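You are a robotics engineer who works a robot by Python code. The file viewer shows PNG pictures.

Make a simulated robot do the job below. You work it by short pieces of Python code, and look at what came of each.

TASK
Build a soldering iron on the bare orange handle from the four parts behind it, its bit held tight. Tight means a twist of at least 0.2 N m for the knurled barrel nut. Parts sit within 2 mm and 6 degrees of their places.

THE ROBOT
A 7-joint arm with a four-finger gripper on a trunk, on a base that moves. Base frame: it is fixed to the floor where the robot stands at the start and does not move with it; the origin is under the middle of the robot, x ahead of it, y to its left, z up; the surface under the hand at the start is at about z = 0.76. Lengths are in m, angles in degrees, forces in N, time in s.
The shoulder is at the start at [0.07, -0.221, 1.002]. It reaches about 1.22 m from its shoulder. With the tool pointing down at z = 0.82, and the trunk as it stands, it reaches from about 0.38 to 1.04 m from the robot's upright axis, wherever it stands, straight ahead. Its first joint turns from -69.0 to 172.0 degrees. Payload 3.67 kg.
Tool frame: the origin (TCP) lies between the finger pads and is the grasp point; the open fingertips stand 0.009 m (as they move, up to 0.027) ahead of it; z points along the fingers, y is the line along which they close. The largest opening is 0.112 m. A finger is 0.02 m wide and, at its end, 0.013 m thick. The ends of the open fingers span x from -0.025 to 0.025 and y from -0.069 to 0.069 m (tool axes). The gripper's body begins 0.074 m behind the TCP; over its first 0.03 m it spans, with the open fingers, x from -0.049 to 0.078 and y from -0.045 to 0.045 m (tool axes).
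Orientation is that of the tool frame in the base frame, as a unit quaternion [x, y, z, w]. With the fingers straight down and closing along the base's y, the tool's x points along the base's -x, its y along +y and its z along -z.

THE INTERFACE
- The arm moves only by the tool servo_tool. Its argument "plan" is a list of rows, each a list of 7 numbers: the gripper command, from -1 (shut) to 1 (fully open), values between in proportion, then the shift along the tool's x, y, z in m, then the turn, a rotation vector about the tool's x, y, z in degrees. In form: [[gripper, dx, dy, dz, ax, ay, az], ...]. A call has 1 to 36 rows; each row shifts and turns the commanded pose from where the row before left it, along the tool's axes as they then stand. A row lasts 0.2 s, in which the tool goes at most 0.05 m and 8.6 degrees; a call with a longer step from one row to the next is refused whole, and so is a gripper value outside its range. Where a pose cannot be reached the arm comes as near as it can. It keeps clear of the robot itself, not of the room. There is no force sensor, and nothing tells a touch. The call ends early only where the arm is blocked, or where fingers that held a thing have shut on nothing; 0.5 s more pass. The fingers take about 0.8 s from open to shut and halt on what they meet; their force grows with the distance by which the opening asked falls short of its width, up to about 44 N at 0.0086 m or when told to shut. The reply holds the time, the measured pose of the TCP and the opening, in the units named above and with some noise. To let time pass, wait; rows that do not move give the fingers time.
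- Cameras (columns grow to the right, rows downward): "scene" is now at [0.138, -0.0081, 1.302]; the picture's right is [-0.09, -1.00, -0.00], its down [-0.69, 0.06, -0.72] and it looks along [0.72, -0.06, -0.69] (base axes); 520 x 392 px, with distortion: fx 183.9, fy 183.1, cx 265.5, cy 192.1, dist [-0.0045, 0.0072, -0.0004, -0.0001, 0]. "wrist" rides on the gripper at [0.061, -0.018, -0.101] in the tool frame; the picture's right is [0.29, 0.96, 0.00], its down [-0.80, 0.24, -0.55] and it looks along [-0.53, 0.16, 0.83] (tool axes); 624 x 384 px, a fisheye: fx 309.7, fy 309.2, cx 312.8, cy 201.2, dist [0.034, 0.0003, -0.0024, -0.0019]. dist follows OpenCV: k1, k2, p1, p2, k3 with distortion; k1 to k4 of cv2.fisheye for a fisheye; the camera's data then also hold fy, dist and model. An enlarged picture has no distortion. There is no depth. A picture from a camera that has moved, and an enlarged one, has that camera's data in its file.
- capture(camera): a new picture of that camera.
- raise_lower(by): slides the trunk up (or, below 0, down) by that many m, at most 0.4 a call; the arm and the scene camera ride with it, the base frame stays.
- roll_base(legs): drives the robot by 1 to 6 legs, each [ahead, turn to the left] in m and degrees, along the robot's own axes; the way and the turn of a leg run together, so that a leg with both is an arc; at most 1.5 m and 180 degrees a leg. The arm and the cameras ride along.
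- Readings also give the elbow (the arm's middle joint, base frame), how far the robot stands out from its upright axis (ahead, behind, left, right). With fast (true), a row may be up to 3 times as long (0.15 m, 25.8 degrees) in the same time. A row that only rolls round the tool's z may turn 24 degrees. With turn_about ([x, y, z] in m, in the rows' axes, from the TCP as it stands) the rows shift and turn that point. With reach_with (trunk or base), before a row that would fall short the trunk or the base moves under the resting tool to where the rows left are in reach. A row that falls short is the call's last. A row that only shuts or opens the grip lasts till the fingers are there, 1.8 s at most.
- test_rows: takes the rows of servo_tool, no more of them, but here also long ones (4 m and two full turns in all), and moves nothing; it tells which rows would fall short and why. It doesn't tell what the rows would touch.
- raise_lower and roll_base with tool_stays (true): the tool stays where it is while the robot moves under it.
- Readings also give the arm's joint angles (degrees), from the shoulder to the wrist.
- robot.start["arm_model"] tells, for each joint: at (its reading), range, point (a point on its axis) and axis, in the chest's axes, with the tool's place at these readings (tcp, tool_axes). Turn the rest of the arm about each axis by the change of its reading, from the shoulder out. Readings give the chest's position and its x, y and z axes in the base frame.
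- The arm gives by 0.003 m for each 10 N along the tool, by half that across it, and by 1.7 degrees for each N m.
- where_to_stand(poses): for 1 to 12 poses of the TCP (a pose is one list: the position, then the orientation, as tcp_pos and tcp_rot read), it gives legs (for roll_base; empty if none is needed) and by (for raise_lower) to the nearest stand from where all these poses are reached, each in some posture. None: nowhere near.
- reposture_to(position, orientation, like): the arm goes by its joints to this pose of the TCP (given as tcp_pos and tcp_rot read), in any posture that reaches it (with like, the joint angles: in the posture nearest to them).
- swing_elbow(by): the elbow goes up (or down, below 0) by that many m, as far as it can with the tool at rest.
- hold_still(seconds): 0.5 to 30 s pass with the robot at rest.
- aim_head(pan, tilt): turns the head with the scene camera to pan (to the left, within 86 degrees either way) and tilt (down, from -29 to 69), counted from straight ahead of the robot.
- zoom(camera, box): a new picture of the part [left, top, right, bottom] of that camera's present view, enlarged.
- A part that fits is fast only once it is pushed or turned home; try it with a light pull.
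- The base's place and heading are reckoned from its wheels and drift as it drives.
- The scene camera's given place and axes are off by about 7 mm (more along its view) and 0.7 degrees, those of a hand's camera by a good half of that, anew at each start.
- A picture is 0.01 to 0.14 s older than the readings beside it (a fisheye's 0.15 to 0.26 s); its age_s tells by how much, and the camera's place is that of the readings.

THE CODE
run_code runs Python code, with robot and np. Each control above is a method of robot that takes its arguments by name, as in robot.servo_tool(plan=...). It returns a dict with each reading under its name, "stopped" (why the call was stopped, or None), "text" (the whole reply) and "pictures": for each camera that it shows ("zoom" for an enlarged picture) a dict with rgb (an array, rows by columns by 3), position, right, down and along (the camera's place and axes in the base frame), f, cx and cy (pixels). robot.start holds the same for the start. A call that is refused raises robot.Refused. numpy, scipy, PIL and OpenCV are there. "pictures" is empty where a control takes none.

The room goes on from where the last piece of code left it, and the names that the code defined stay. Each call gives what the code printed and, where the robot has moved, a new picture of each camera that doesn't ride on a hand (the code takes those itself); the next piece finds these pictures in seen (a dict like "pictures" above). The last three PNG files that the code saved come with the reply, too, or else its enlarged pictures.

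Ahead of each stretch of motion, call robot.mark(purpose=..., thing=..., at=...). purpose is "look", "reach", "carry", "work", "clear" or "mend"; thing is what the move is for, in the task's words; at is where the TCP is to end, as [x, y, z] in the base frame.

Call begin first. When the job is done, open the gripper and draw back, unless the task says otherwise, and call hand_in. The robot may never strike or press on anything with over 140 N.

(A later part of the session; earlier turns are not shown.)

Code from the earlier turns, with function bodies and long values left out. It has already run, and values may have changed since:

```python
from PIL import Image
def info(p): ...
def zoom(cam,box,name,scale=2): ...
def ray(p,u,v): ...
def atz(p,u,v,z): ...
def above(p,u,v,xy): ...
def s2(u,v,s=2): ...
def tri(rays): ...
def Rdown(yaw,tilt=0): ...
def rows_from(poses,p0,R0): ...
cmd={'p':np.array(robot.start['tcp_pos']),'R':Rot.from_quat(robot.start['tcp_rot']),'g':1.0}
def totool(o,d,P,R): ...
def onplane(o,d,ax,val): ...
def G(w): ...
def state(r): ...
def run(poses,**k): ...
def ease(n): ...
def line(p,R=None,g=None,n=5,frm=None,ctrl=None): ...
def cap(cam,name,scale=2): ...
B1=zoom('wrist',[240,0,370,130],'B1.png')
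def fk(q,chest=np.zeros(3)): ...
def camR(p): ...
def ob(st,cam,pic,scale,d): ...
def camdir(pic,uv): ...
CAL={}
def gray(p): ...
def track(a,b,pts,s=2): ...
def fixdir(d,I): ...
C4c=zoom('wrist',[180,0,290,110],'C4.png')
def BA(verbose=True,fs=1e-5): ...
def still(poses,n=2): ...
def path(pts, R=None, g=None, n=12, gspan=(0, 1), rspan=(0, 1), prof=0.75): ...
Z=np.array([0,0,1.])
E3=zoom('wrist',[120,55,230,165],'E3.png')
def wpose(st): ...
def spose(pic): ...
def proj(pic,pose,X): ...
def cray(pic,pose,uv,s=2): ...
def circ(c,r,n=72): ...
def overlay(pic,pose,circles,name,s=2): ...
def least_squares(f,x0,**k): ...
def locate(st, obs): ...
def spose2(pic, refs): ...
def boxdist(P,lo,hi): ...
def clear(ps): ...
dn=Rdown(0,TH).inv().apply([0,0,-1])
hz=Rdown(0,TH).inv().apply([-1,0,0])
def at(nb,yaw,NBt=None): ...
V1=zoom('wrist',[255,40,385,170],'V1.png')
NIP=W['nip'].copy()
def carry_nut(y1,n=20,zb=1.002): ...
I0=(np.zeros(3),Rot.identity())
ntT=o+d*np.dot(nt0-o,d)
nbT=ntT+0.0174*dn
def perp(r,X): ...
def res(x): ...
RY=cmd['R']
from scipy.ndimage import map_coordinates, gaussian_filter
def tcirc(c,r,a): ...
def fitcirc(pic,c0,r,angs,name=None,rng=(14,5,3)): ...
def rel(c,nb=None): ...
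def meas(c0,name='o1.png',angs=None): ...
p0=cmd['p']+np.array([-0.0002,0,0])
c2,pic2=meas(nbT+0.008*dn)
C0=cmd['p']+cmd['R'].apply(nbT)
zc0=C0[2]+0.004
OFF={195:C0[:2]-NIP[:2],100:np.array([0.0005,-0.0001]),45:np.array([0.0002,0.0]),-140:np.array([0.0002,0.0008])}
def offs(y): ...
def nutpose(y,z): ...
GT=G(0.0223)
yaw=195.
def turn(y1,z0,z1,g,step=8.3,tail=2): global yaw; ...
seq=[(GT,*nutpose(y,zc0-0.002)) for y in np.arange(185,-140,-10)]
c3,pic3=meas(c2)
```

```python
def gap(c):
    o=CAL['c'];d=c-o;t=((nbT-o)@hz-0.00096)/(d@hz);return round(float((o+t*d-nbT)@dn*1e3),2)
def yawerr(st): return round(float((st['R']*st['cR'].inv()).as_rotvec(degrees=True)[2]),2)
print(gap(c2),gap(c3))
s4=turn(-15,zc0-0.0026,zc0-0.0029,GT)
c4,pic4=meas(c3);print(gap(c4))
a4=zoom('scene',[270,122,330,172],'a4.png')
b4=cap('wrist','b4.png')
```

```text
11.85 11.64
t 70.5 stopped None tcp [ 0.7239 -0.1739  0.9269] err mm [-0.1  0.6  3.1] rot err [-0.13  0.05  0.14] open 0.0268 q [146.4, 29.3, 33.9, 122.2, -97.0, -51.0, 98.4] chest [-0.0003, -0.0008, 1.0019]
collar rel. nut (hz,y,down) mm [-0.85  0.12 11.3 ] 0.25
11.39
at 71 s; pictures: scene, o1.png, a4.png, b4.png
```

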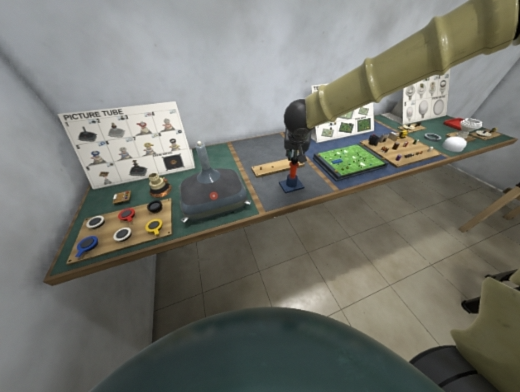

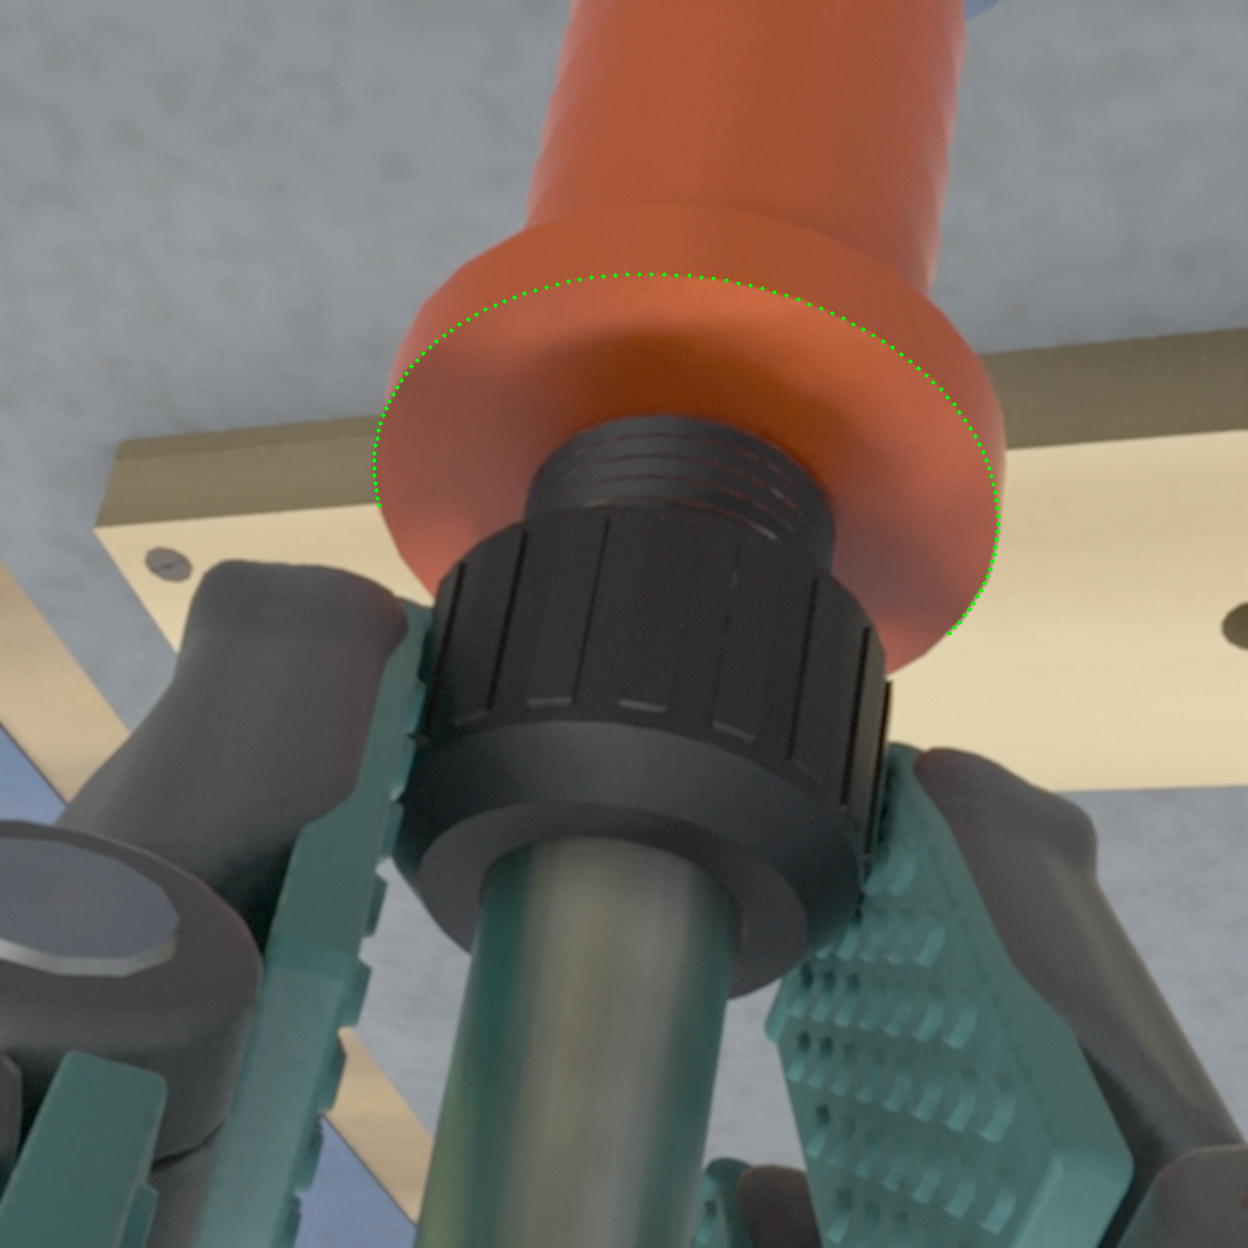

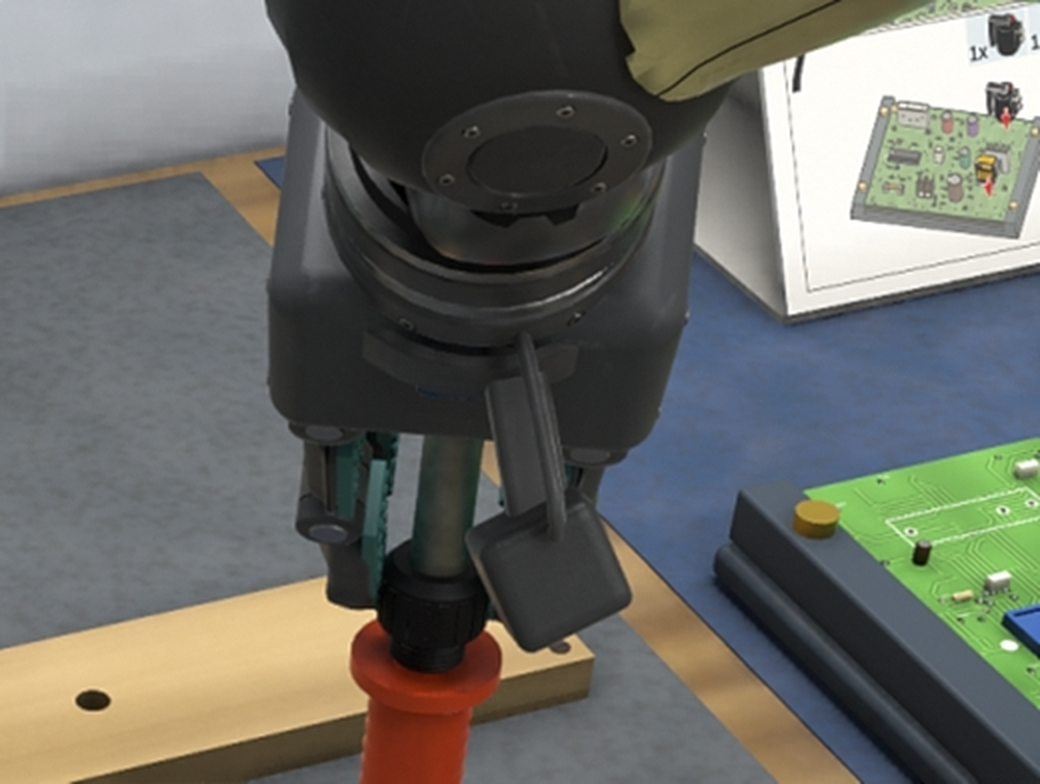

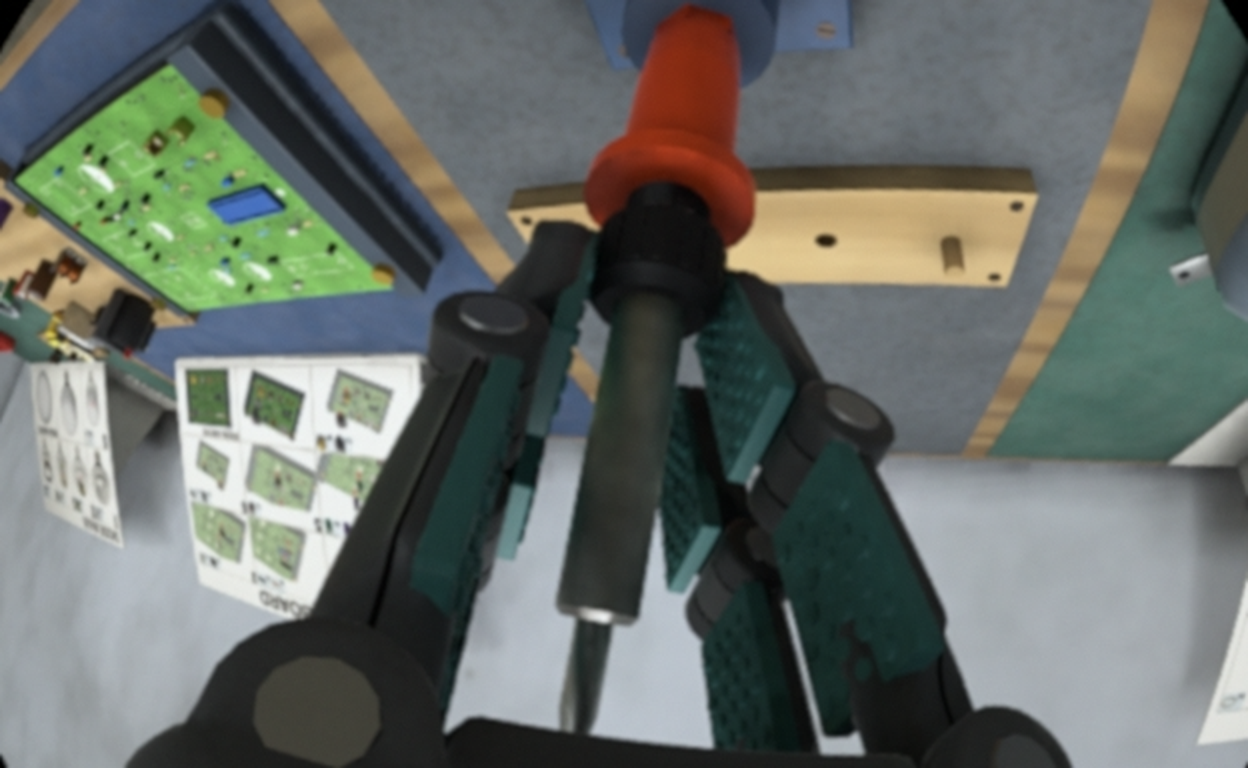

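```python
import re
def reach_limit(y0,y1,z):
    ys=np.linspace(y0,y1,min(36,int(abs(y1-y0)/8.3)+1)+1)[1:]
    t=robot.test_rows(plan=rows_from([(cmd['g'],*nutpose(y,z)) for y in ys],cmd['p'],cmd['R']))['text']
    m=re.search(r'row (\d+)',t);print(t, ys[int(m.group(1))-1] if m else '')
    return ys[int(m.group(1))-2] if m else y1
lim=reach_limit(yaw,-180,zc0-0.003)
yt=max(-150,lim+10);print(yt)
s5=turn(yt,zc0-0.0027,zc0-0.0027,GT)
c5,pic5=meas(c4);print(gap(c5))
a5=zoom('scene',[270,122,330,172],'a5.png')
b5=cap('wrist','b5.png')
```

```text
every row is in reach 
-150
t 74.6 stopped None tcp [ 0.7174 -0.1755  0.9271] err mm [ 0.9 -0.4  3.1] rot err [ 0.14 -0.01  0.11] open 0.0268 q [138.7, 1.5, 14.1, 87.7, -20.1, -87.1, 170.0] chest [-0.0001, -0.0001, 1.0034]
collar rel. nut (hz,y,down) mm [-0.72  0.1  10.57] 0.26
10.77
at 75 s; pictures: scene, o1.png, a5.png, b5.png
```

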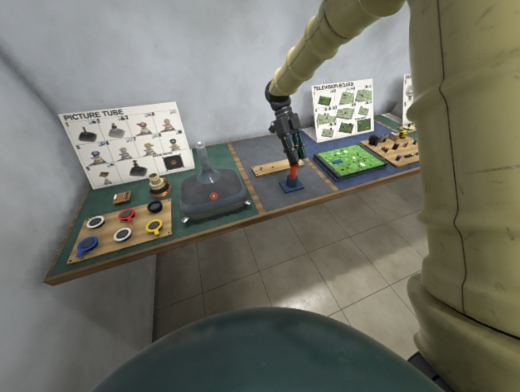

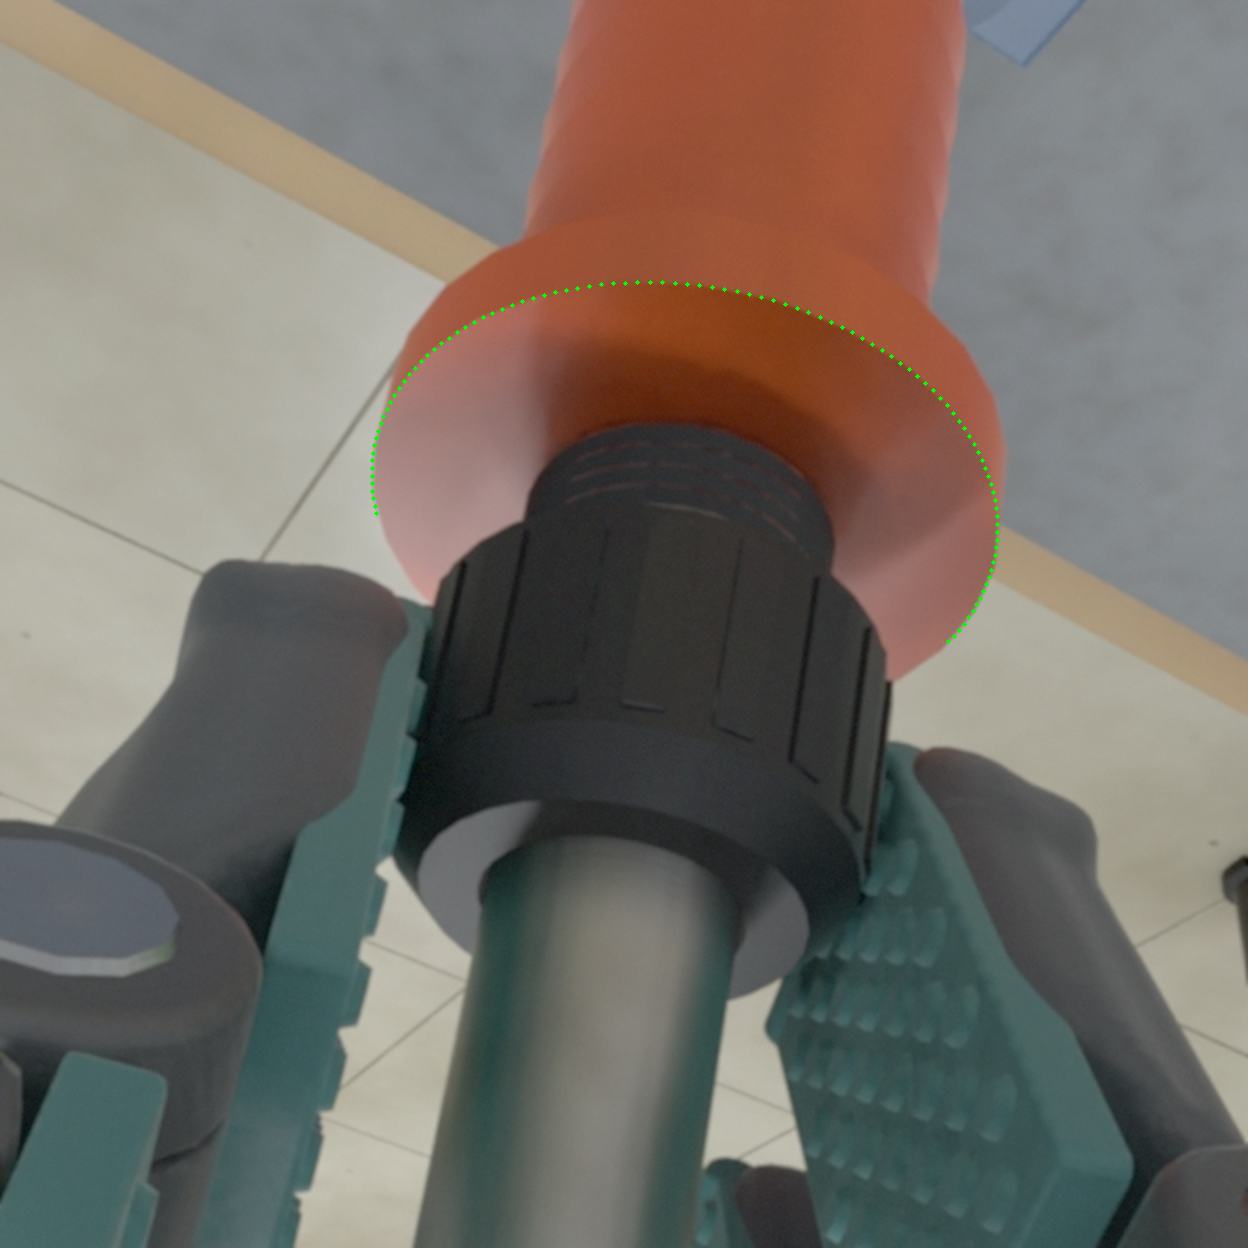

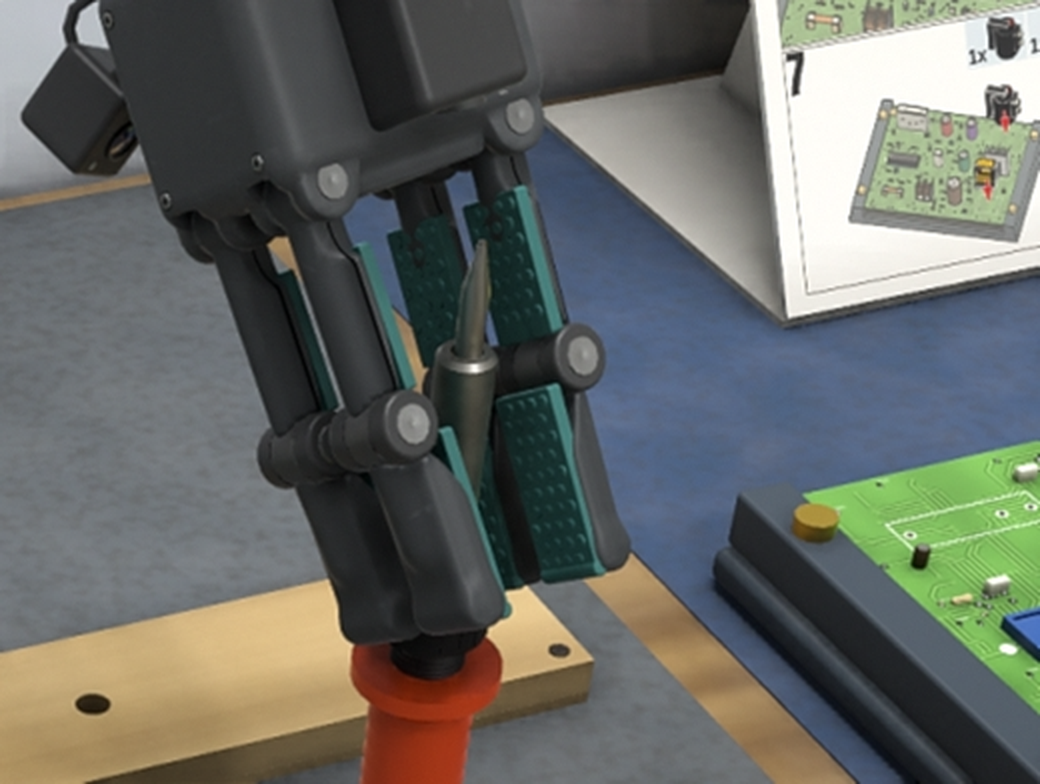

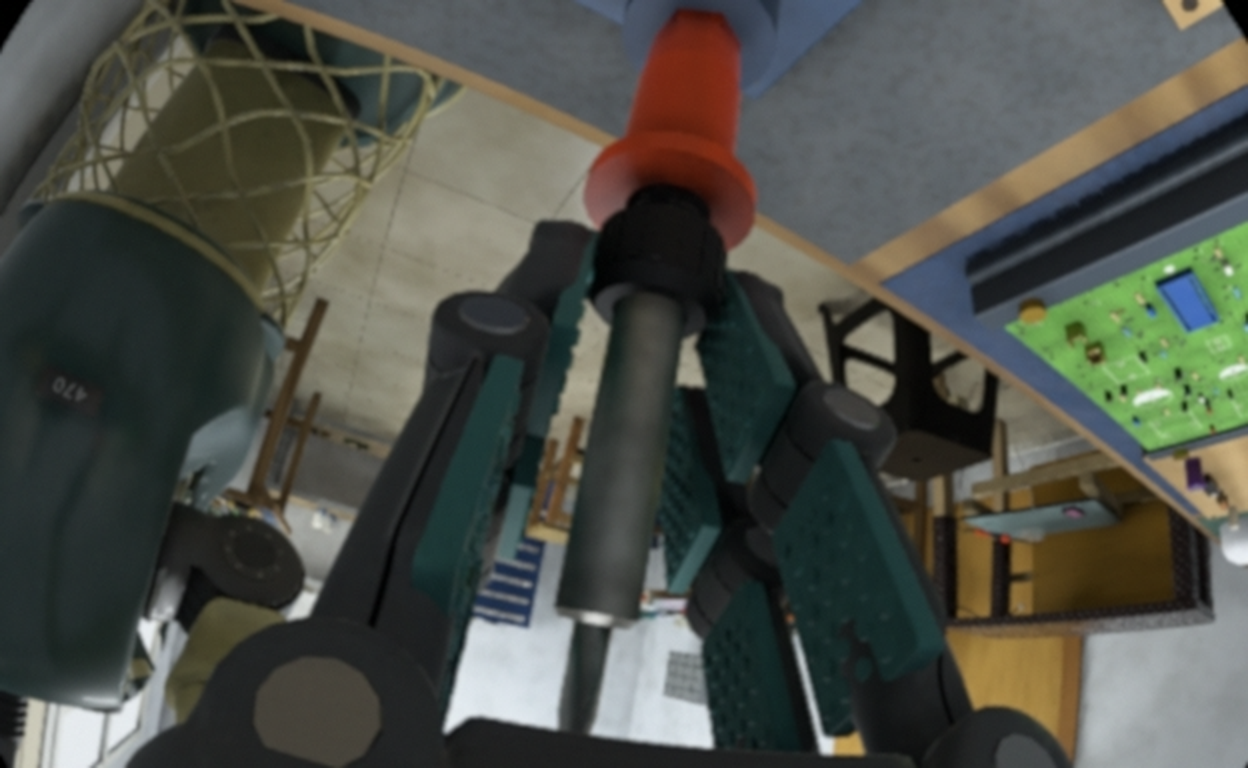

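```python
zn=zc0-0.0015
for y1 in (210,200,190):
    ys=list(np.linspace(yaw,y1,19)[1:])+list(np.linspace(y1,y1-350,19)[1:])
    print(y1,robot.test_rows(plan=rows_from([(0,*nutpose(y,zn)) for y in ys],cmd['p'],cmd['R']))['text'])
def bright(pic,box,size=600,gam=0.35):
    im=Image.fromarray((255*(pic['rgb']/255.)**gam).astype(np.uint8)).crop([b//2 for b in box]);return np.array(im.resize((size,size),Image.LANCZOS))
Image.fromarray(np.vstack([np.hstack([bright(V1,(560,470,940,850)),bright(C4c,(420,320,860,760))]),np.hstack([bright(E3,(910,960,1140,1190)),bright(B1,(190,130,520,460))])])).save('n.png')
```

```text
210 every row is in reach
200 every row is in reach
190 every row is in reach
at 75 s; pictures: scene, n.png
```

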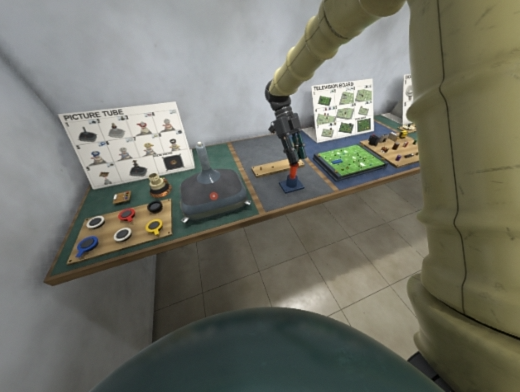

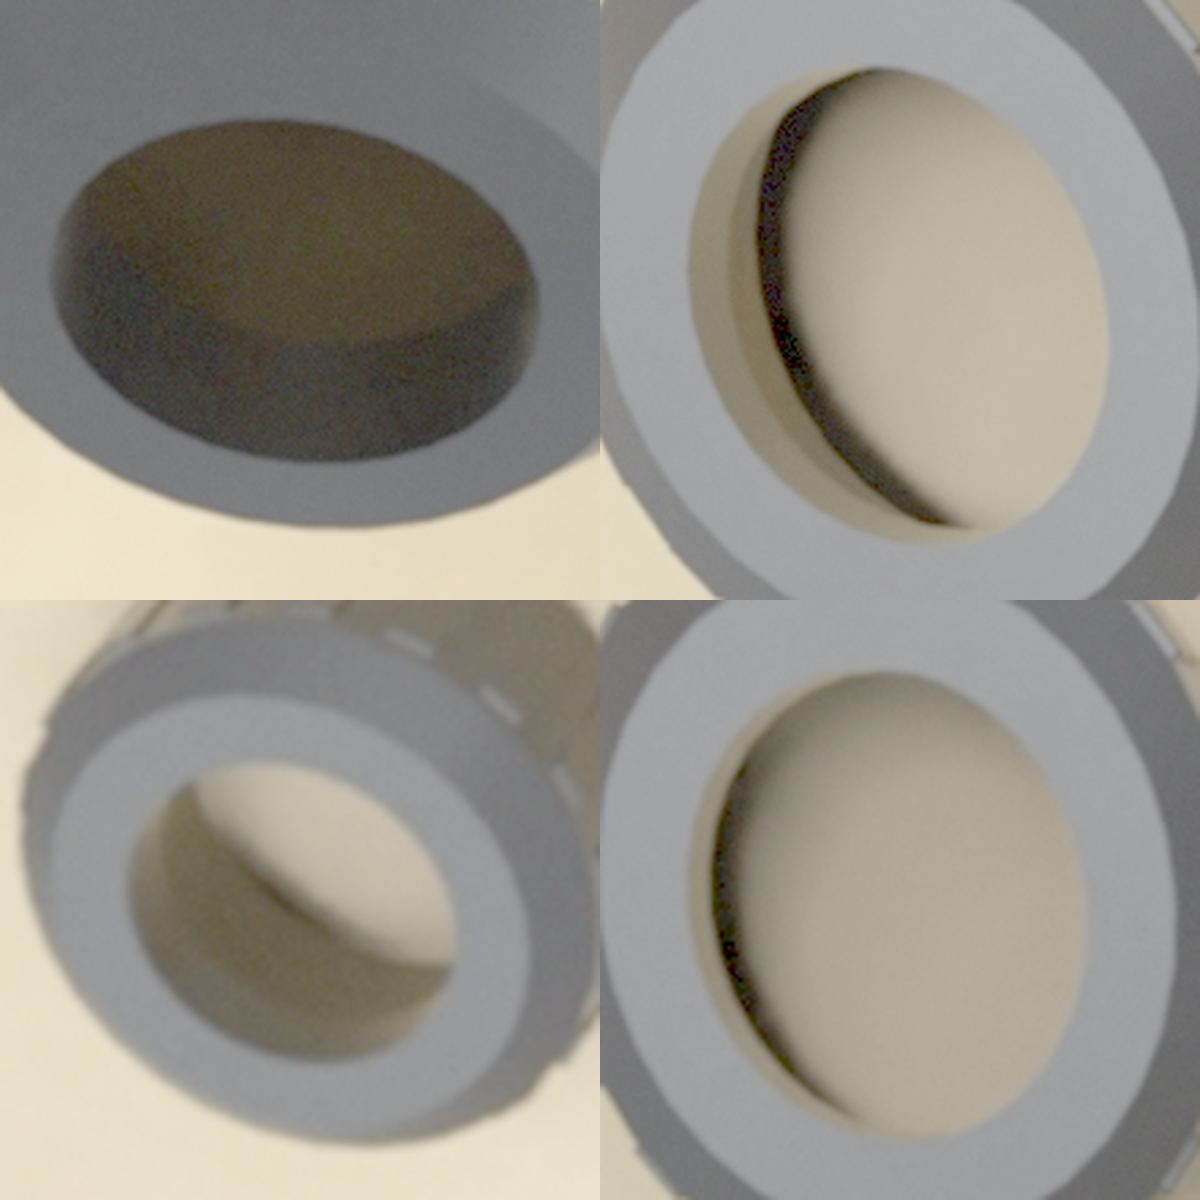

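```python
def sweep(y1,z0,z1,g,tail=2,step=8.45):
    global yaw
    n=int(np.ceil(abs(y1-yaw)/step))+1;w=np.r_[0.5,np.ones(n-2),0.5];s=np.cumsum(w)/w.sum()
    ps=still([(g,*nutpose(yaw+(y1-yaw)*u,z0+(z1-z0)*u)) for u in s],tail)
    chunks=[ps] if len(ps)<=36 else [ps[:len(ps)-12],ps[len(ps)-12:]]
    for ch in chunks:
        st=run(ch)
        if st['r']['stopped'] or np.linalg.norm(st['p']-cmd['p'])>0.006 or abs(yawerr(st))>4: print(st['r']['text']);raise RuntimeError('short')
    yaw=y1;return st
OFF[-150]=np.array([0.0002,0.0011])
robot.mark(purpose='work',thing='knurled barrel nut',at=nutpose(205,zn)[0].tolist())
GO=G(0.040)
run([(GT,*nutpose(yaw,zn-0.0003)),(GO,*nutpose(yaw,zn-0.0003))])
s6=sweep(205,zn-0.0003,zn-0.0008,GO)
c6,pic6=meas(c5)
a6=zoom('scene',[270,122,330,172],'a6.png')
```

```text
t 75.5 stopped None tcp [ 0.7174 -0.1756  0.9269] err mm [ 0.9 -0.8  2. ] rot err [ 0.14 -0.01  0.11] open 0.0404 q [139.1, -0.2, 12.1, 87.7, -18.1, -86.5, 168.2] chest [-0.0007, -0.0006, 1.0022]
t 82.8 stopped None tcp [ 0.7181 -0.1697  0.9265] err mm [0.4 0.5 2. ] rot err [ 0.23 -0.36  0.11] open 0.0404 q [116.8, 46.0, 63.4, 94.5, -36.8, -79.8, -89.5] chest [-0.0, -0.0001, 1.0013]
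t 85.4 stopped None tcp [ 0.7166 -0.1736  0.9268] err mm [0.3 0.5 2.4] rot err [-0.17 -0.1   0.13] open 0.0404 q [116.5, 29.8, 61.5, 87.0, -52.0, -110.0, -155.2] chest [0.0001, -0.0001, 1.0018]
collar rel. nut (hz,y,down) mm [-0.7   1.38 10.38] 0.46
at 85 s; pictures: scene, o1.png, a6.png
```

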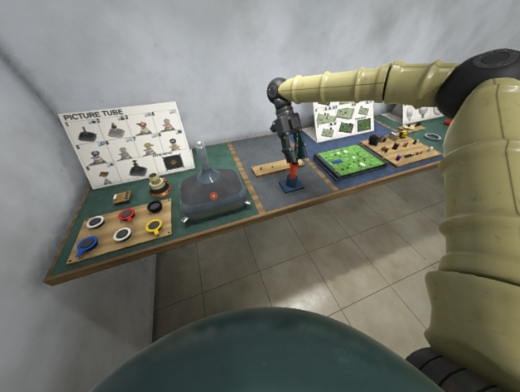

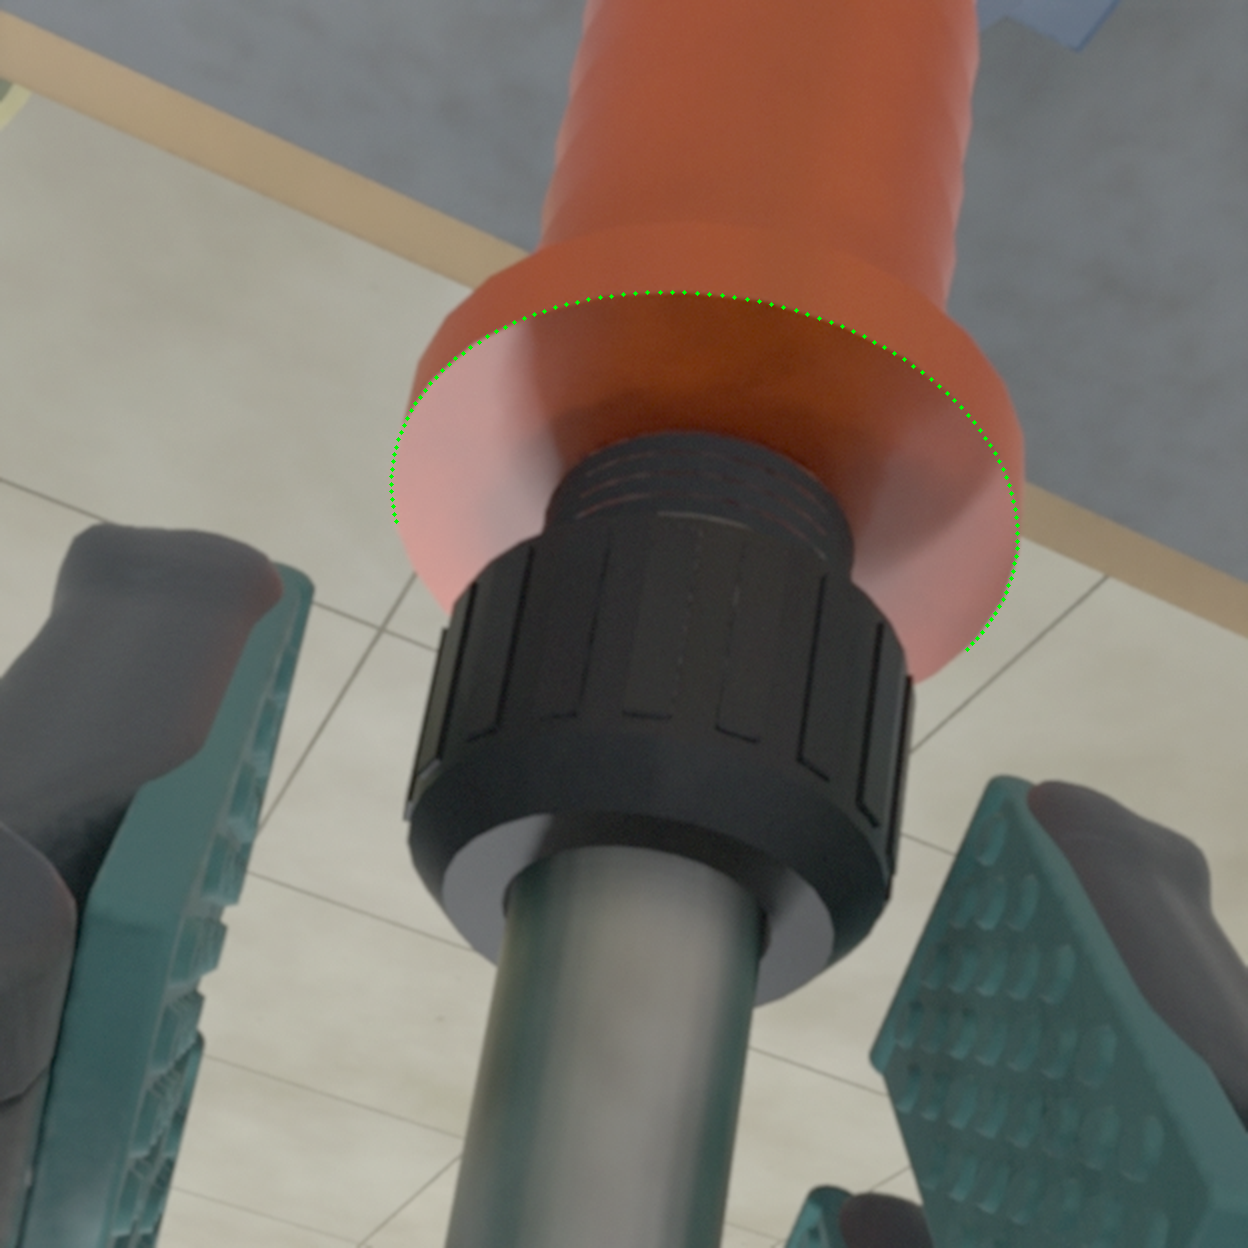

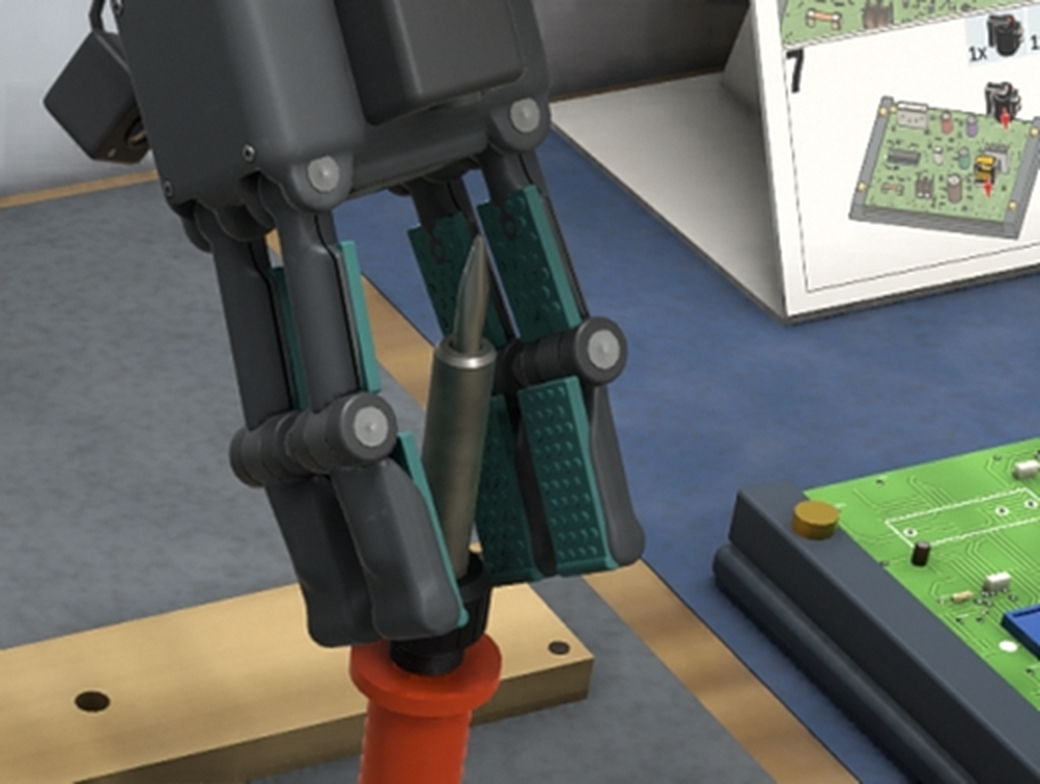

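```python
dd=cmd['R'].apply([0,0.0011,0])[:2]
OFF[205]=OFF[195]+dd;del OFF[195];print(OFF)
z=zn-0.0008
robot.mark(purpose='work',thing='knurled barrel nut',at=nutpose(-150,z-0.0015)[0].tolist())
s7=run(still([(G(0.032),*nutpose(yaw,z)),(GT,*nutpose(yaw,z))],2))
def nutgap(c0,name='o1.png'):
    c,pic=meas(c0,name)
    t,e=fitcirc(pic,ntT,0.011,np.arange(-115,95,2.),rng=(10,4,2.5))
    o=CAL['c'];d=t-o;k=((nbT-o)@hz)/(d@hz);tz=(o+k*d-ntT)@dn*1e3
    g=gap(c)-tz;print('nut top rel',rel(t,ntT),round(e,2),'gap',round(g,2));return c,pic,g
c7,pic7,g7=nutgap(c6)
reach_limit(yaw,-160,z)
hist=[(yaw,g7,pic7)];cc=c7
for i,y1 in enumerate((88,-29,-150)):
    dz=0.0015*(yaw-y1)/360
    st=sweep(y1,z-0.0004,z-dz-0.0004,GT);z-=dz
    cc,pic,g=nutgap(cc,f'o{i+2}.png');hist.append((yaw,g,pic))
    if hist[-2][1]-g<0.3 or yawerr(st)>0.45: print('stop');break
```

```text
{100: array([ 0.0005, -0.0001]), 45: array([0.0002, 0.    ]), -140: array([0.0002, 0.0008]), -150: array([0.0002, 0.0011]), 205: array([0.0006, 0.0005])}
t 86.9 stopped None tcp [ 0.718  -0.176   0.9255] err mm [ 1.3 -0.9  1.1] rot err [ 0.07 -0.04  0.17] open 0.0276 q [116.4, 30.0, 61.5, 87.0, -52.0, -110.0, -155.4] chest [0.0001, -0.0001, 1.0017]
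collar rel. nut (hz,y,down) mm [-0.83  0.   14.59] 0.47
nut top rel [-0.15 -0.04 -0.71] 0.44 gap 15.51
every row is in reach 
t 90.4 stopped None tcp [ 0.7212 -0.1697  0.9255] err mm [0.9 0.1 2. ] rot err [-0.1   0.2   0.28] open 0.0274 q [132.7, 47.9, 44.5, 106.1, -34.7, -51.4, -59.9] chest [0.0001, 0.0, 1.0016]
collar rel. nut (hz,y,down) mm [-0.98  0.17 14.45] 0.28
nut top rel [-0.56 -0.01 -0.4 ] 0.35 gap 15.17
t 95.5 stopped None tcp [ 0.724  -0.1751  0.9256] err mm [0.4 0.3 2.6] rot err [-0.2   0.2   0.14] open 0.0274 q [123.5, 41.5, 63.2, 120.1, -104.6, -83.4, 105.4] chest [-0.0, 0.0002, 1.0016]
collar rel. nut (hz,y,down) mm [-0.12  0.16 13.32] 0.48
nut top rel [ 0.01 -0.2  -0.65] 0.47 gap 14.71
t 99.2 stopped None tcp [ 0.7179 -0.1744  0.9242] err mm [1.4 0.4 1.7] rot err [-0.06  0.31  0.14] open 0.0274 q [139.1, -1.1, 11.1, 87.6, -17.1, -86.4, 167.4] chest [0.0001, 0.0002, 1.0012]
collar rel. nut (hz,y,down) mm [ 0.13 -0.01 12.52] 0.55
nut top rel [ 0.31 -0.26 -0.69] 0.5 gap 13.98
at 99 s; pictures: scene, o2.png, o3.png, o4.png
```

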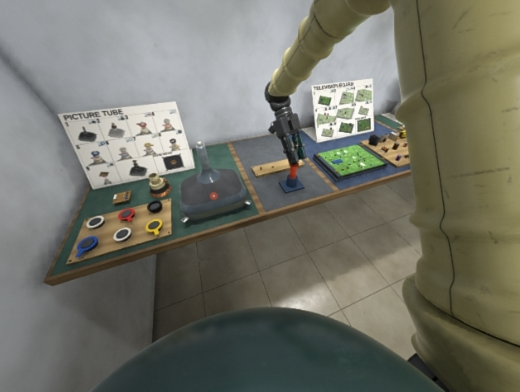

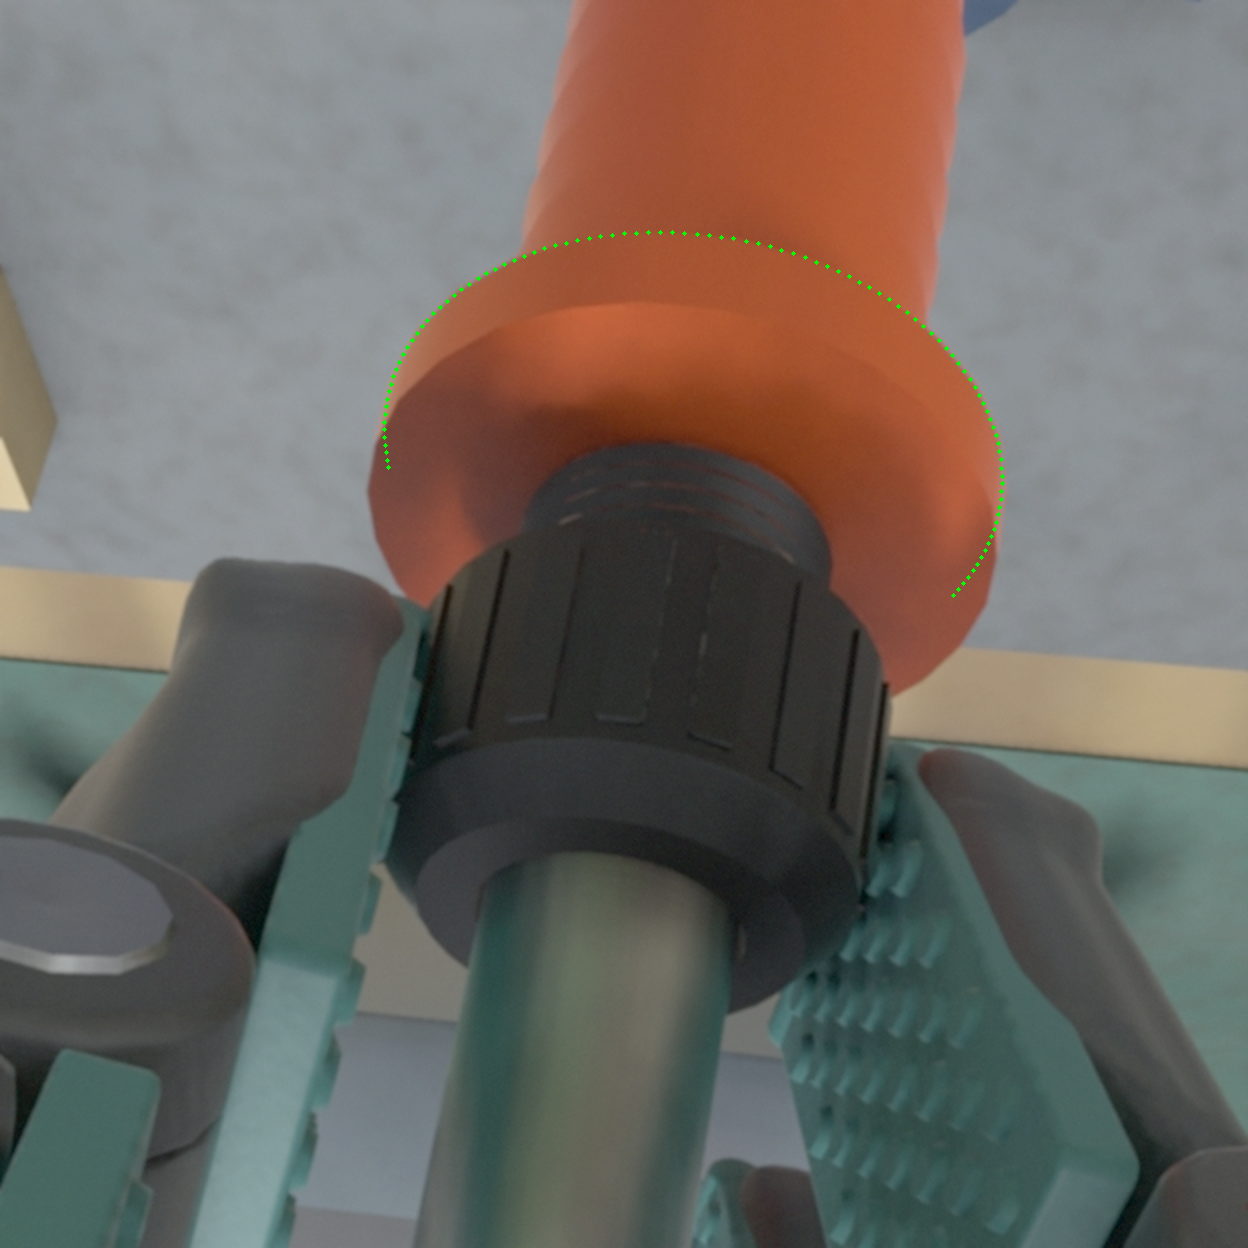

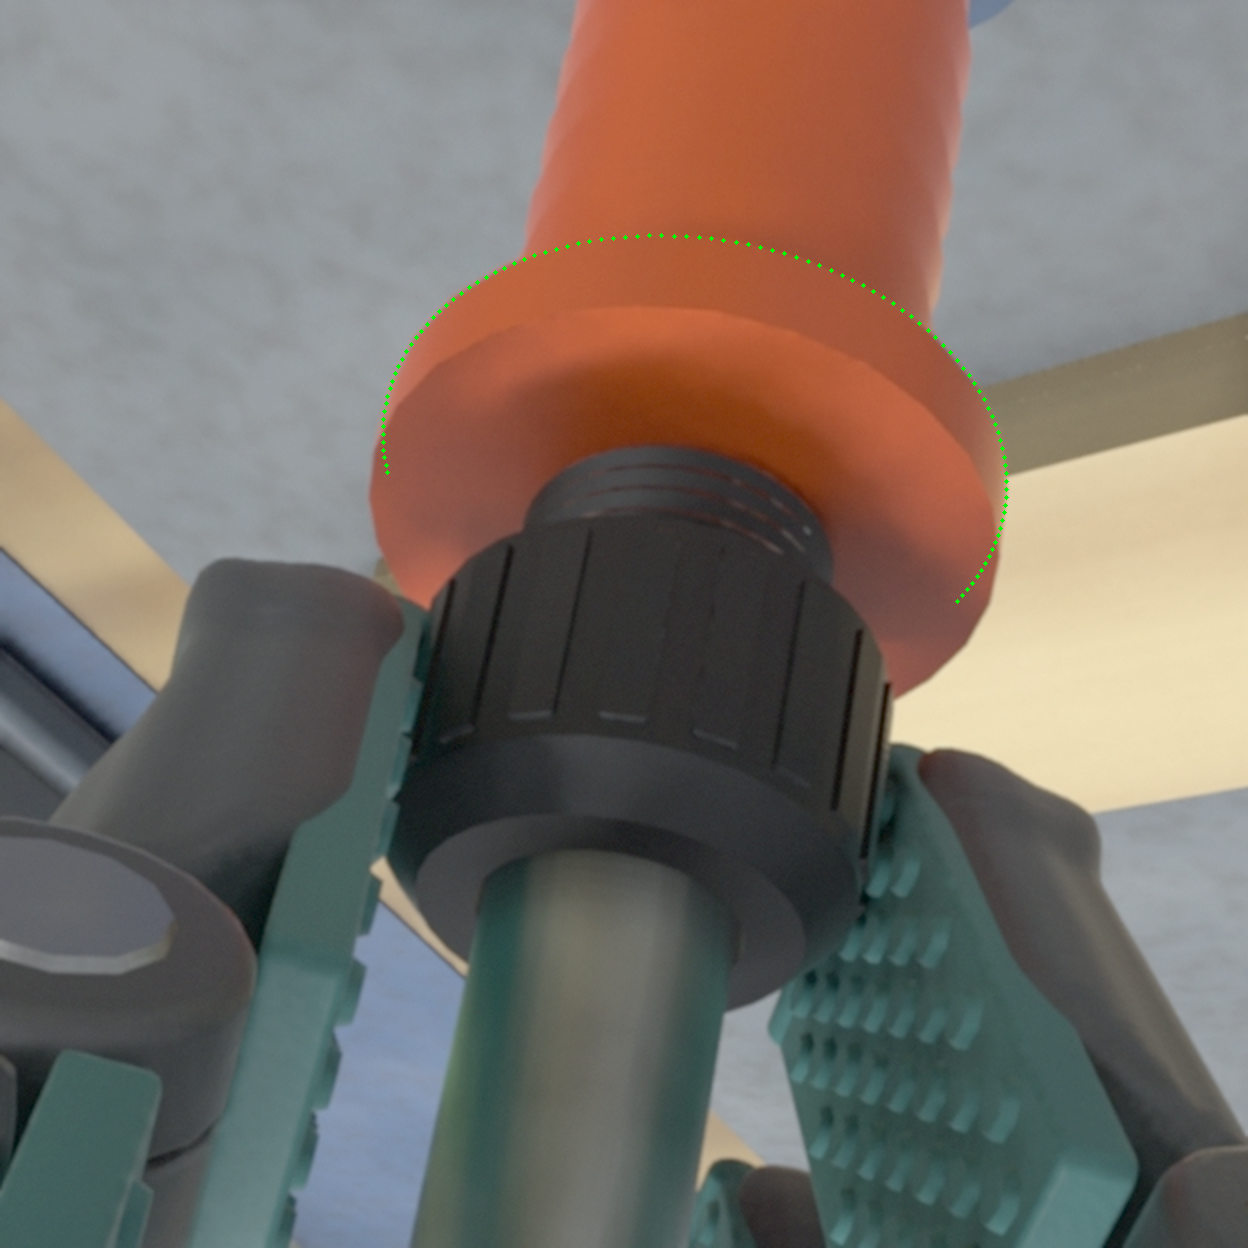

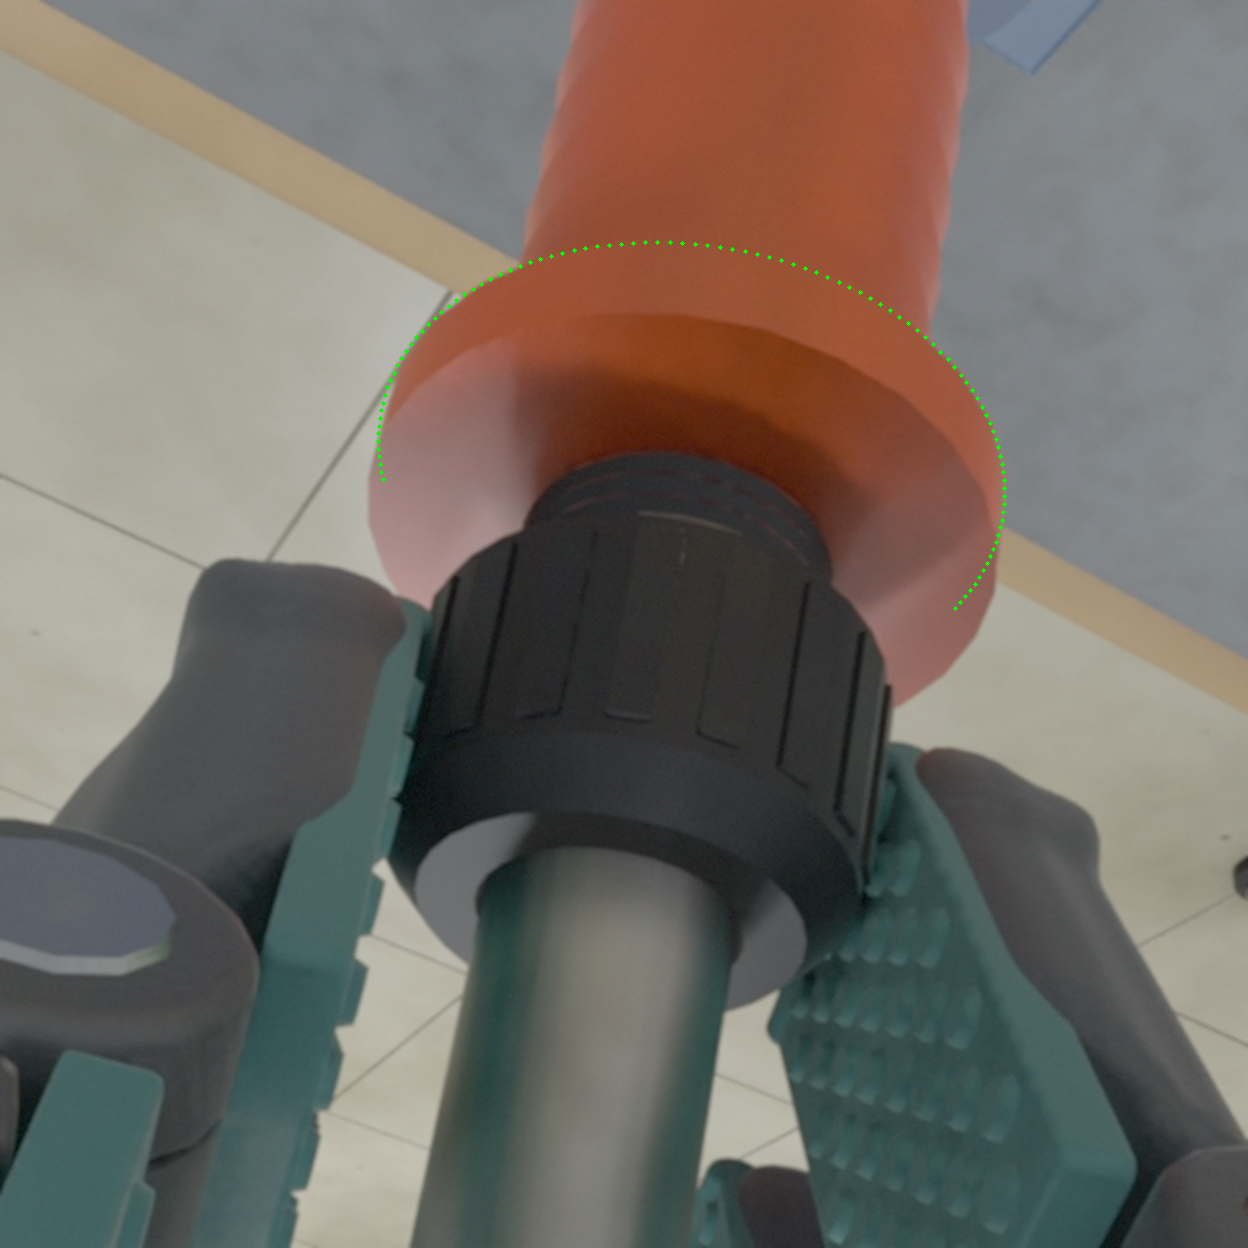

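```python
def analyse(pic,guess,name=None):
    t,e=fitcirc(pic,ntT-0.0005*dn,0.011,np.arange(-115,95,2.),rng=(12,5,2.5))
    o=CAL['c'];d=t-o;k=((nbT-o)@hz)/(d@hz);tt=o+k*d;tz=(tt-ntT)@dn*1e3
    c,e2=fitcirc(pic,tt+(0.0174+guess*1e-3)*dn-0.00096*hz,0.019,np.arange(-110,100,2.),name,rng=(9,4,3))
    g=gap(c)-tz
    # phase of the 20 ribs, from the dark lines on the knurl
    a=np.radians(np.arange(-75,50,0.25));im=gaussian_filter(gray(pic).astype(float),0.6);pr=0
    for h in np.arange(0.007,0.0151,0.0005):
        u=proj(pic,wpose(I0),tcirc(tt+h*dn,0.0137,a));pr=pr+map_coordinates(im,[u[:,1],u[:,0]],order=1)
    pr=np.log(pr);pr=np.minimum(pr-gaussian_filter(pr,12),0)**2;ph=[]
    for m in (a<np.radians(-25),a>np.radians(5)):
        ph.append(round(float(np.degrees(np.angle(np.sum(pr[m]*np.exp(20j*a[m]))))/20),1))
    print('nut',rel(tt,ntT),'gap',round(g,2),'fit',round(e,2),round(e2,2),'rib phase',ph);return g,np.array(ph),tt
for p_,g_ in [(pic2,11.8),(pic3,11.5),(pic4,11),(pic5,10.5),(pic6,10.5)]+[(h[2],h[1]-5) for h in hist]: analyse(p_,g_)
reach_limit(yaw,-220,z)
```

```text
nut [ 0.   -0.18  0.04] gap 11.81 fit 0.35 0.32 rib phase [6.4, 6.7]
nut [ 0.   -0.17  0.03] gap 11.6 fit 0.41 0.27 rib phase [6.6, 7.2]
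nut [ 0.   -0.13  0.2 ] gap 11.19 fit 0.29 0.25 rib phase [6.9, 7.8]
nut [-0.   -0.13  0.29] gap 10.48 fit 0.34 0.29 rib phase [6.8, 7.7]
nut [-0.    1.41  0.09] gap 10.51 fit 0.3 0.48 rib phase [1.1, 1.8]
nut [-0.   -0.07 -0.8 ] gap 10.47 fit 0.41 0.46 rib phase [1.4, 1.9]
nut [ 0.   -0.11 -0.74] gap 10.11 fit 0.31 0.27 rib phase [2.5, 2.9]
nut [-0.   -0.21 -0.65] gap 9.78 fit 0.43 0.46 rib phase [4.3, 5.0]
nut [ 0.  -0.2 -0.5] gap 9.08 fit 0.48 0.47 rib phase [4.9, 5.6]
would fall short: row 6, 7, 8, 9 (row 6: the arm would meet the robot's body; short by 0.001 m and 8.0 degrees; another posture of the arm reaches the last pose; with reach_with the robot looks for a place from which the rows are in reach) -196.66666666666666
at 99 s; pictures: scene
```

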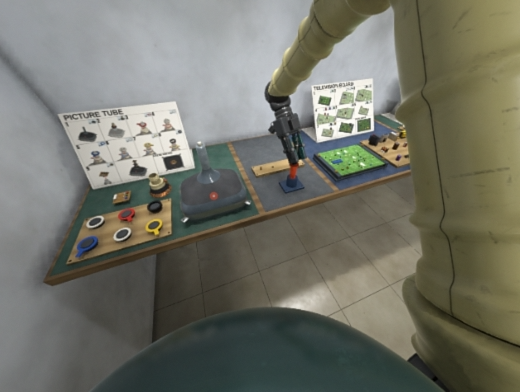

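```python
def shot(): return robot.zoom(camera='wrist',box=[245,45,405,205])['pictures']['zoom']
st=sweep(-178,z-0.0004,z-0.0005,GT);z-=0.0001
pic8=shot();r8=analyse(pic8,9.0,'o1.png')
```

```text
t 100.7 stopped None tcp [ 0.7169 -0.1739  0.9256] err mm [ 1.  -1.   3.2] rot err [ 0.12 -0.08 -0.11] open 0.0274 q [138.5, -10.9, -6.8, 86.0, 10.6, -88.6, 172.4] chest [0.0006, 0.0005, 1.0007]
nut [ 0.   -0.18 -0.49] gap 8.93 fit 0.42 0.29 rib phase [5.3, 5.6]
at 101 s; pictures: scene, o1.png
```

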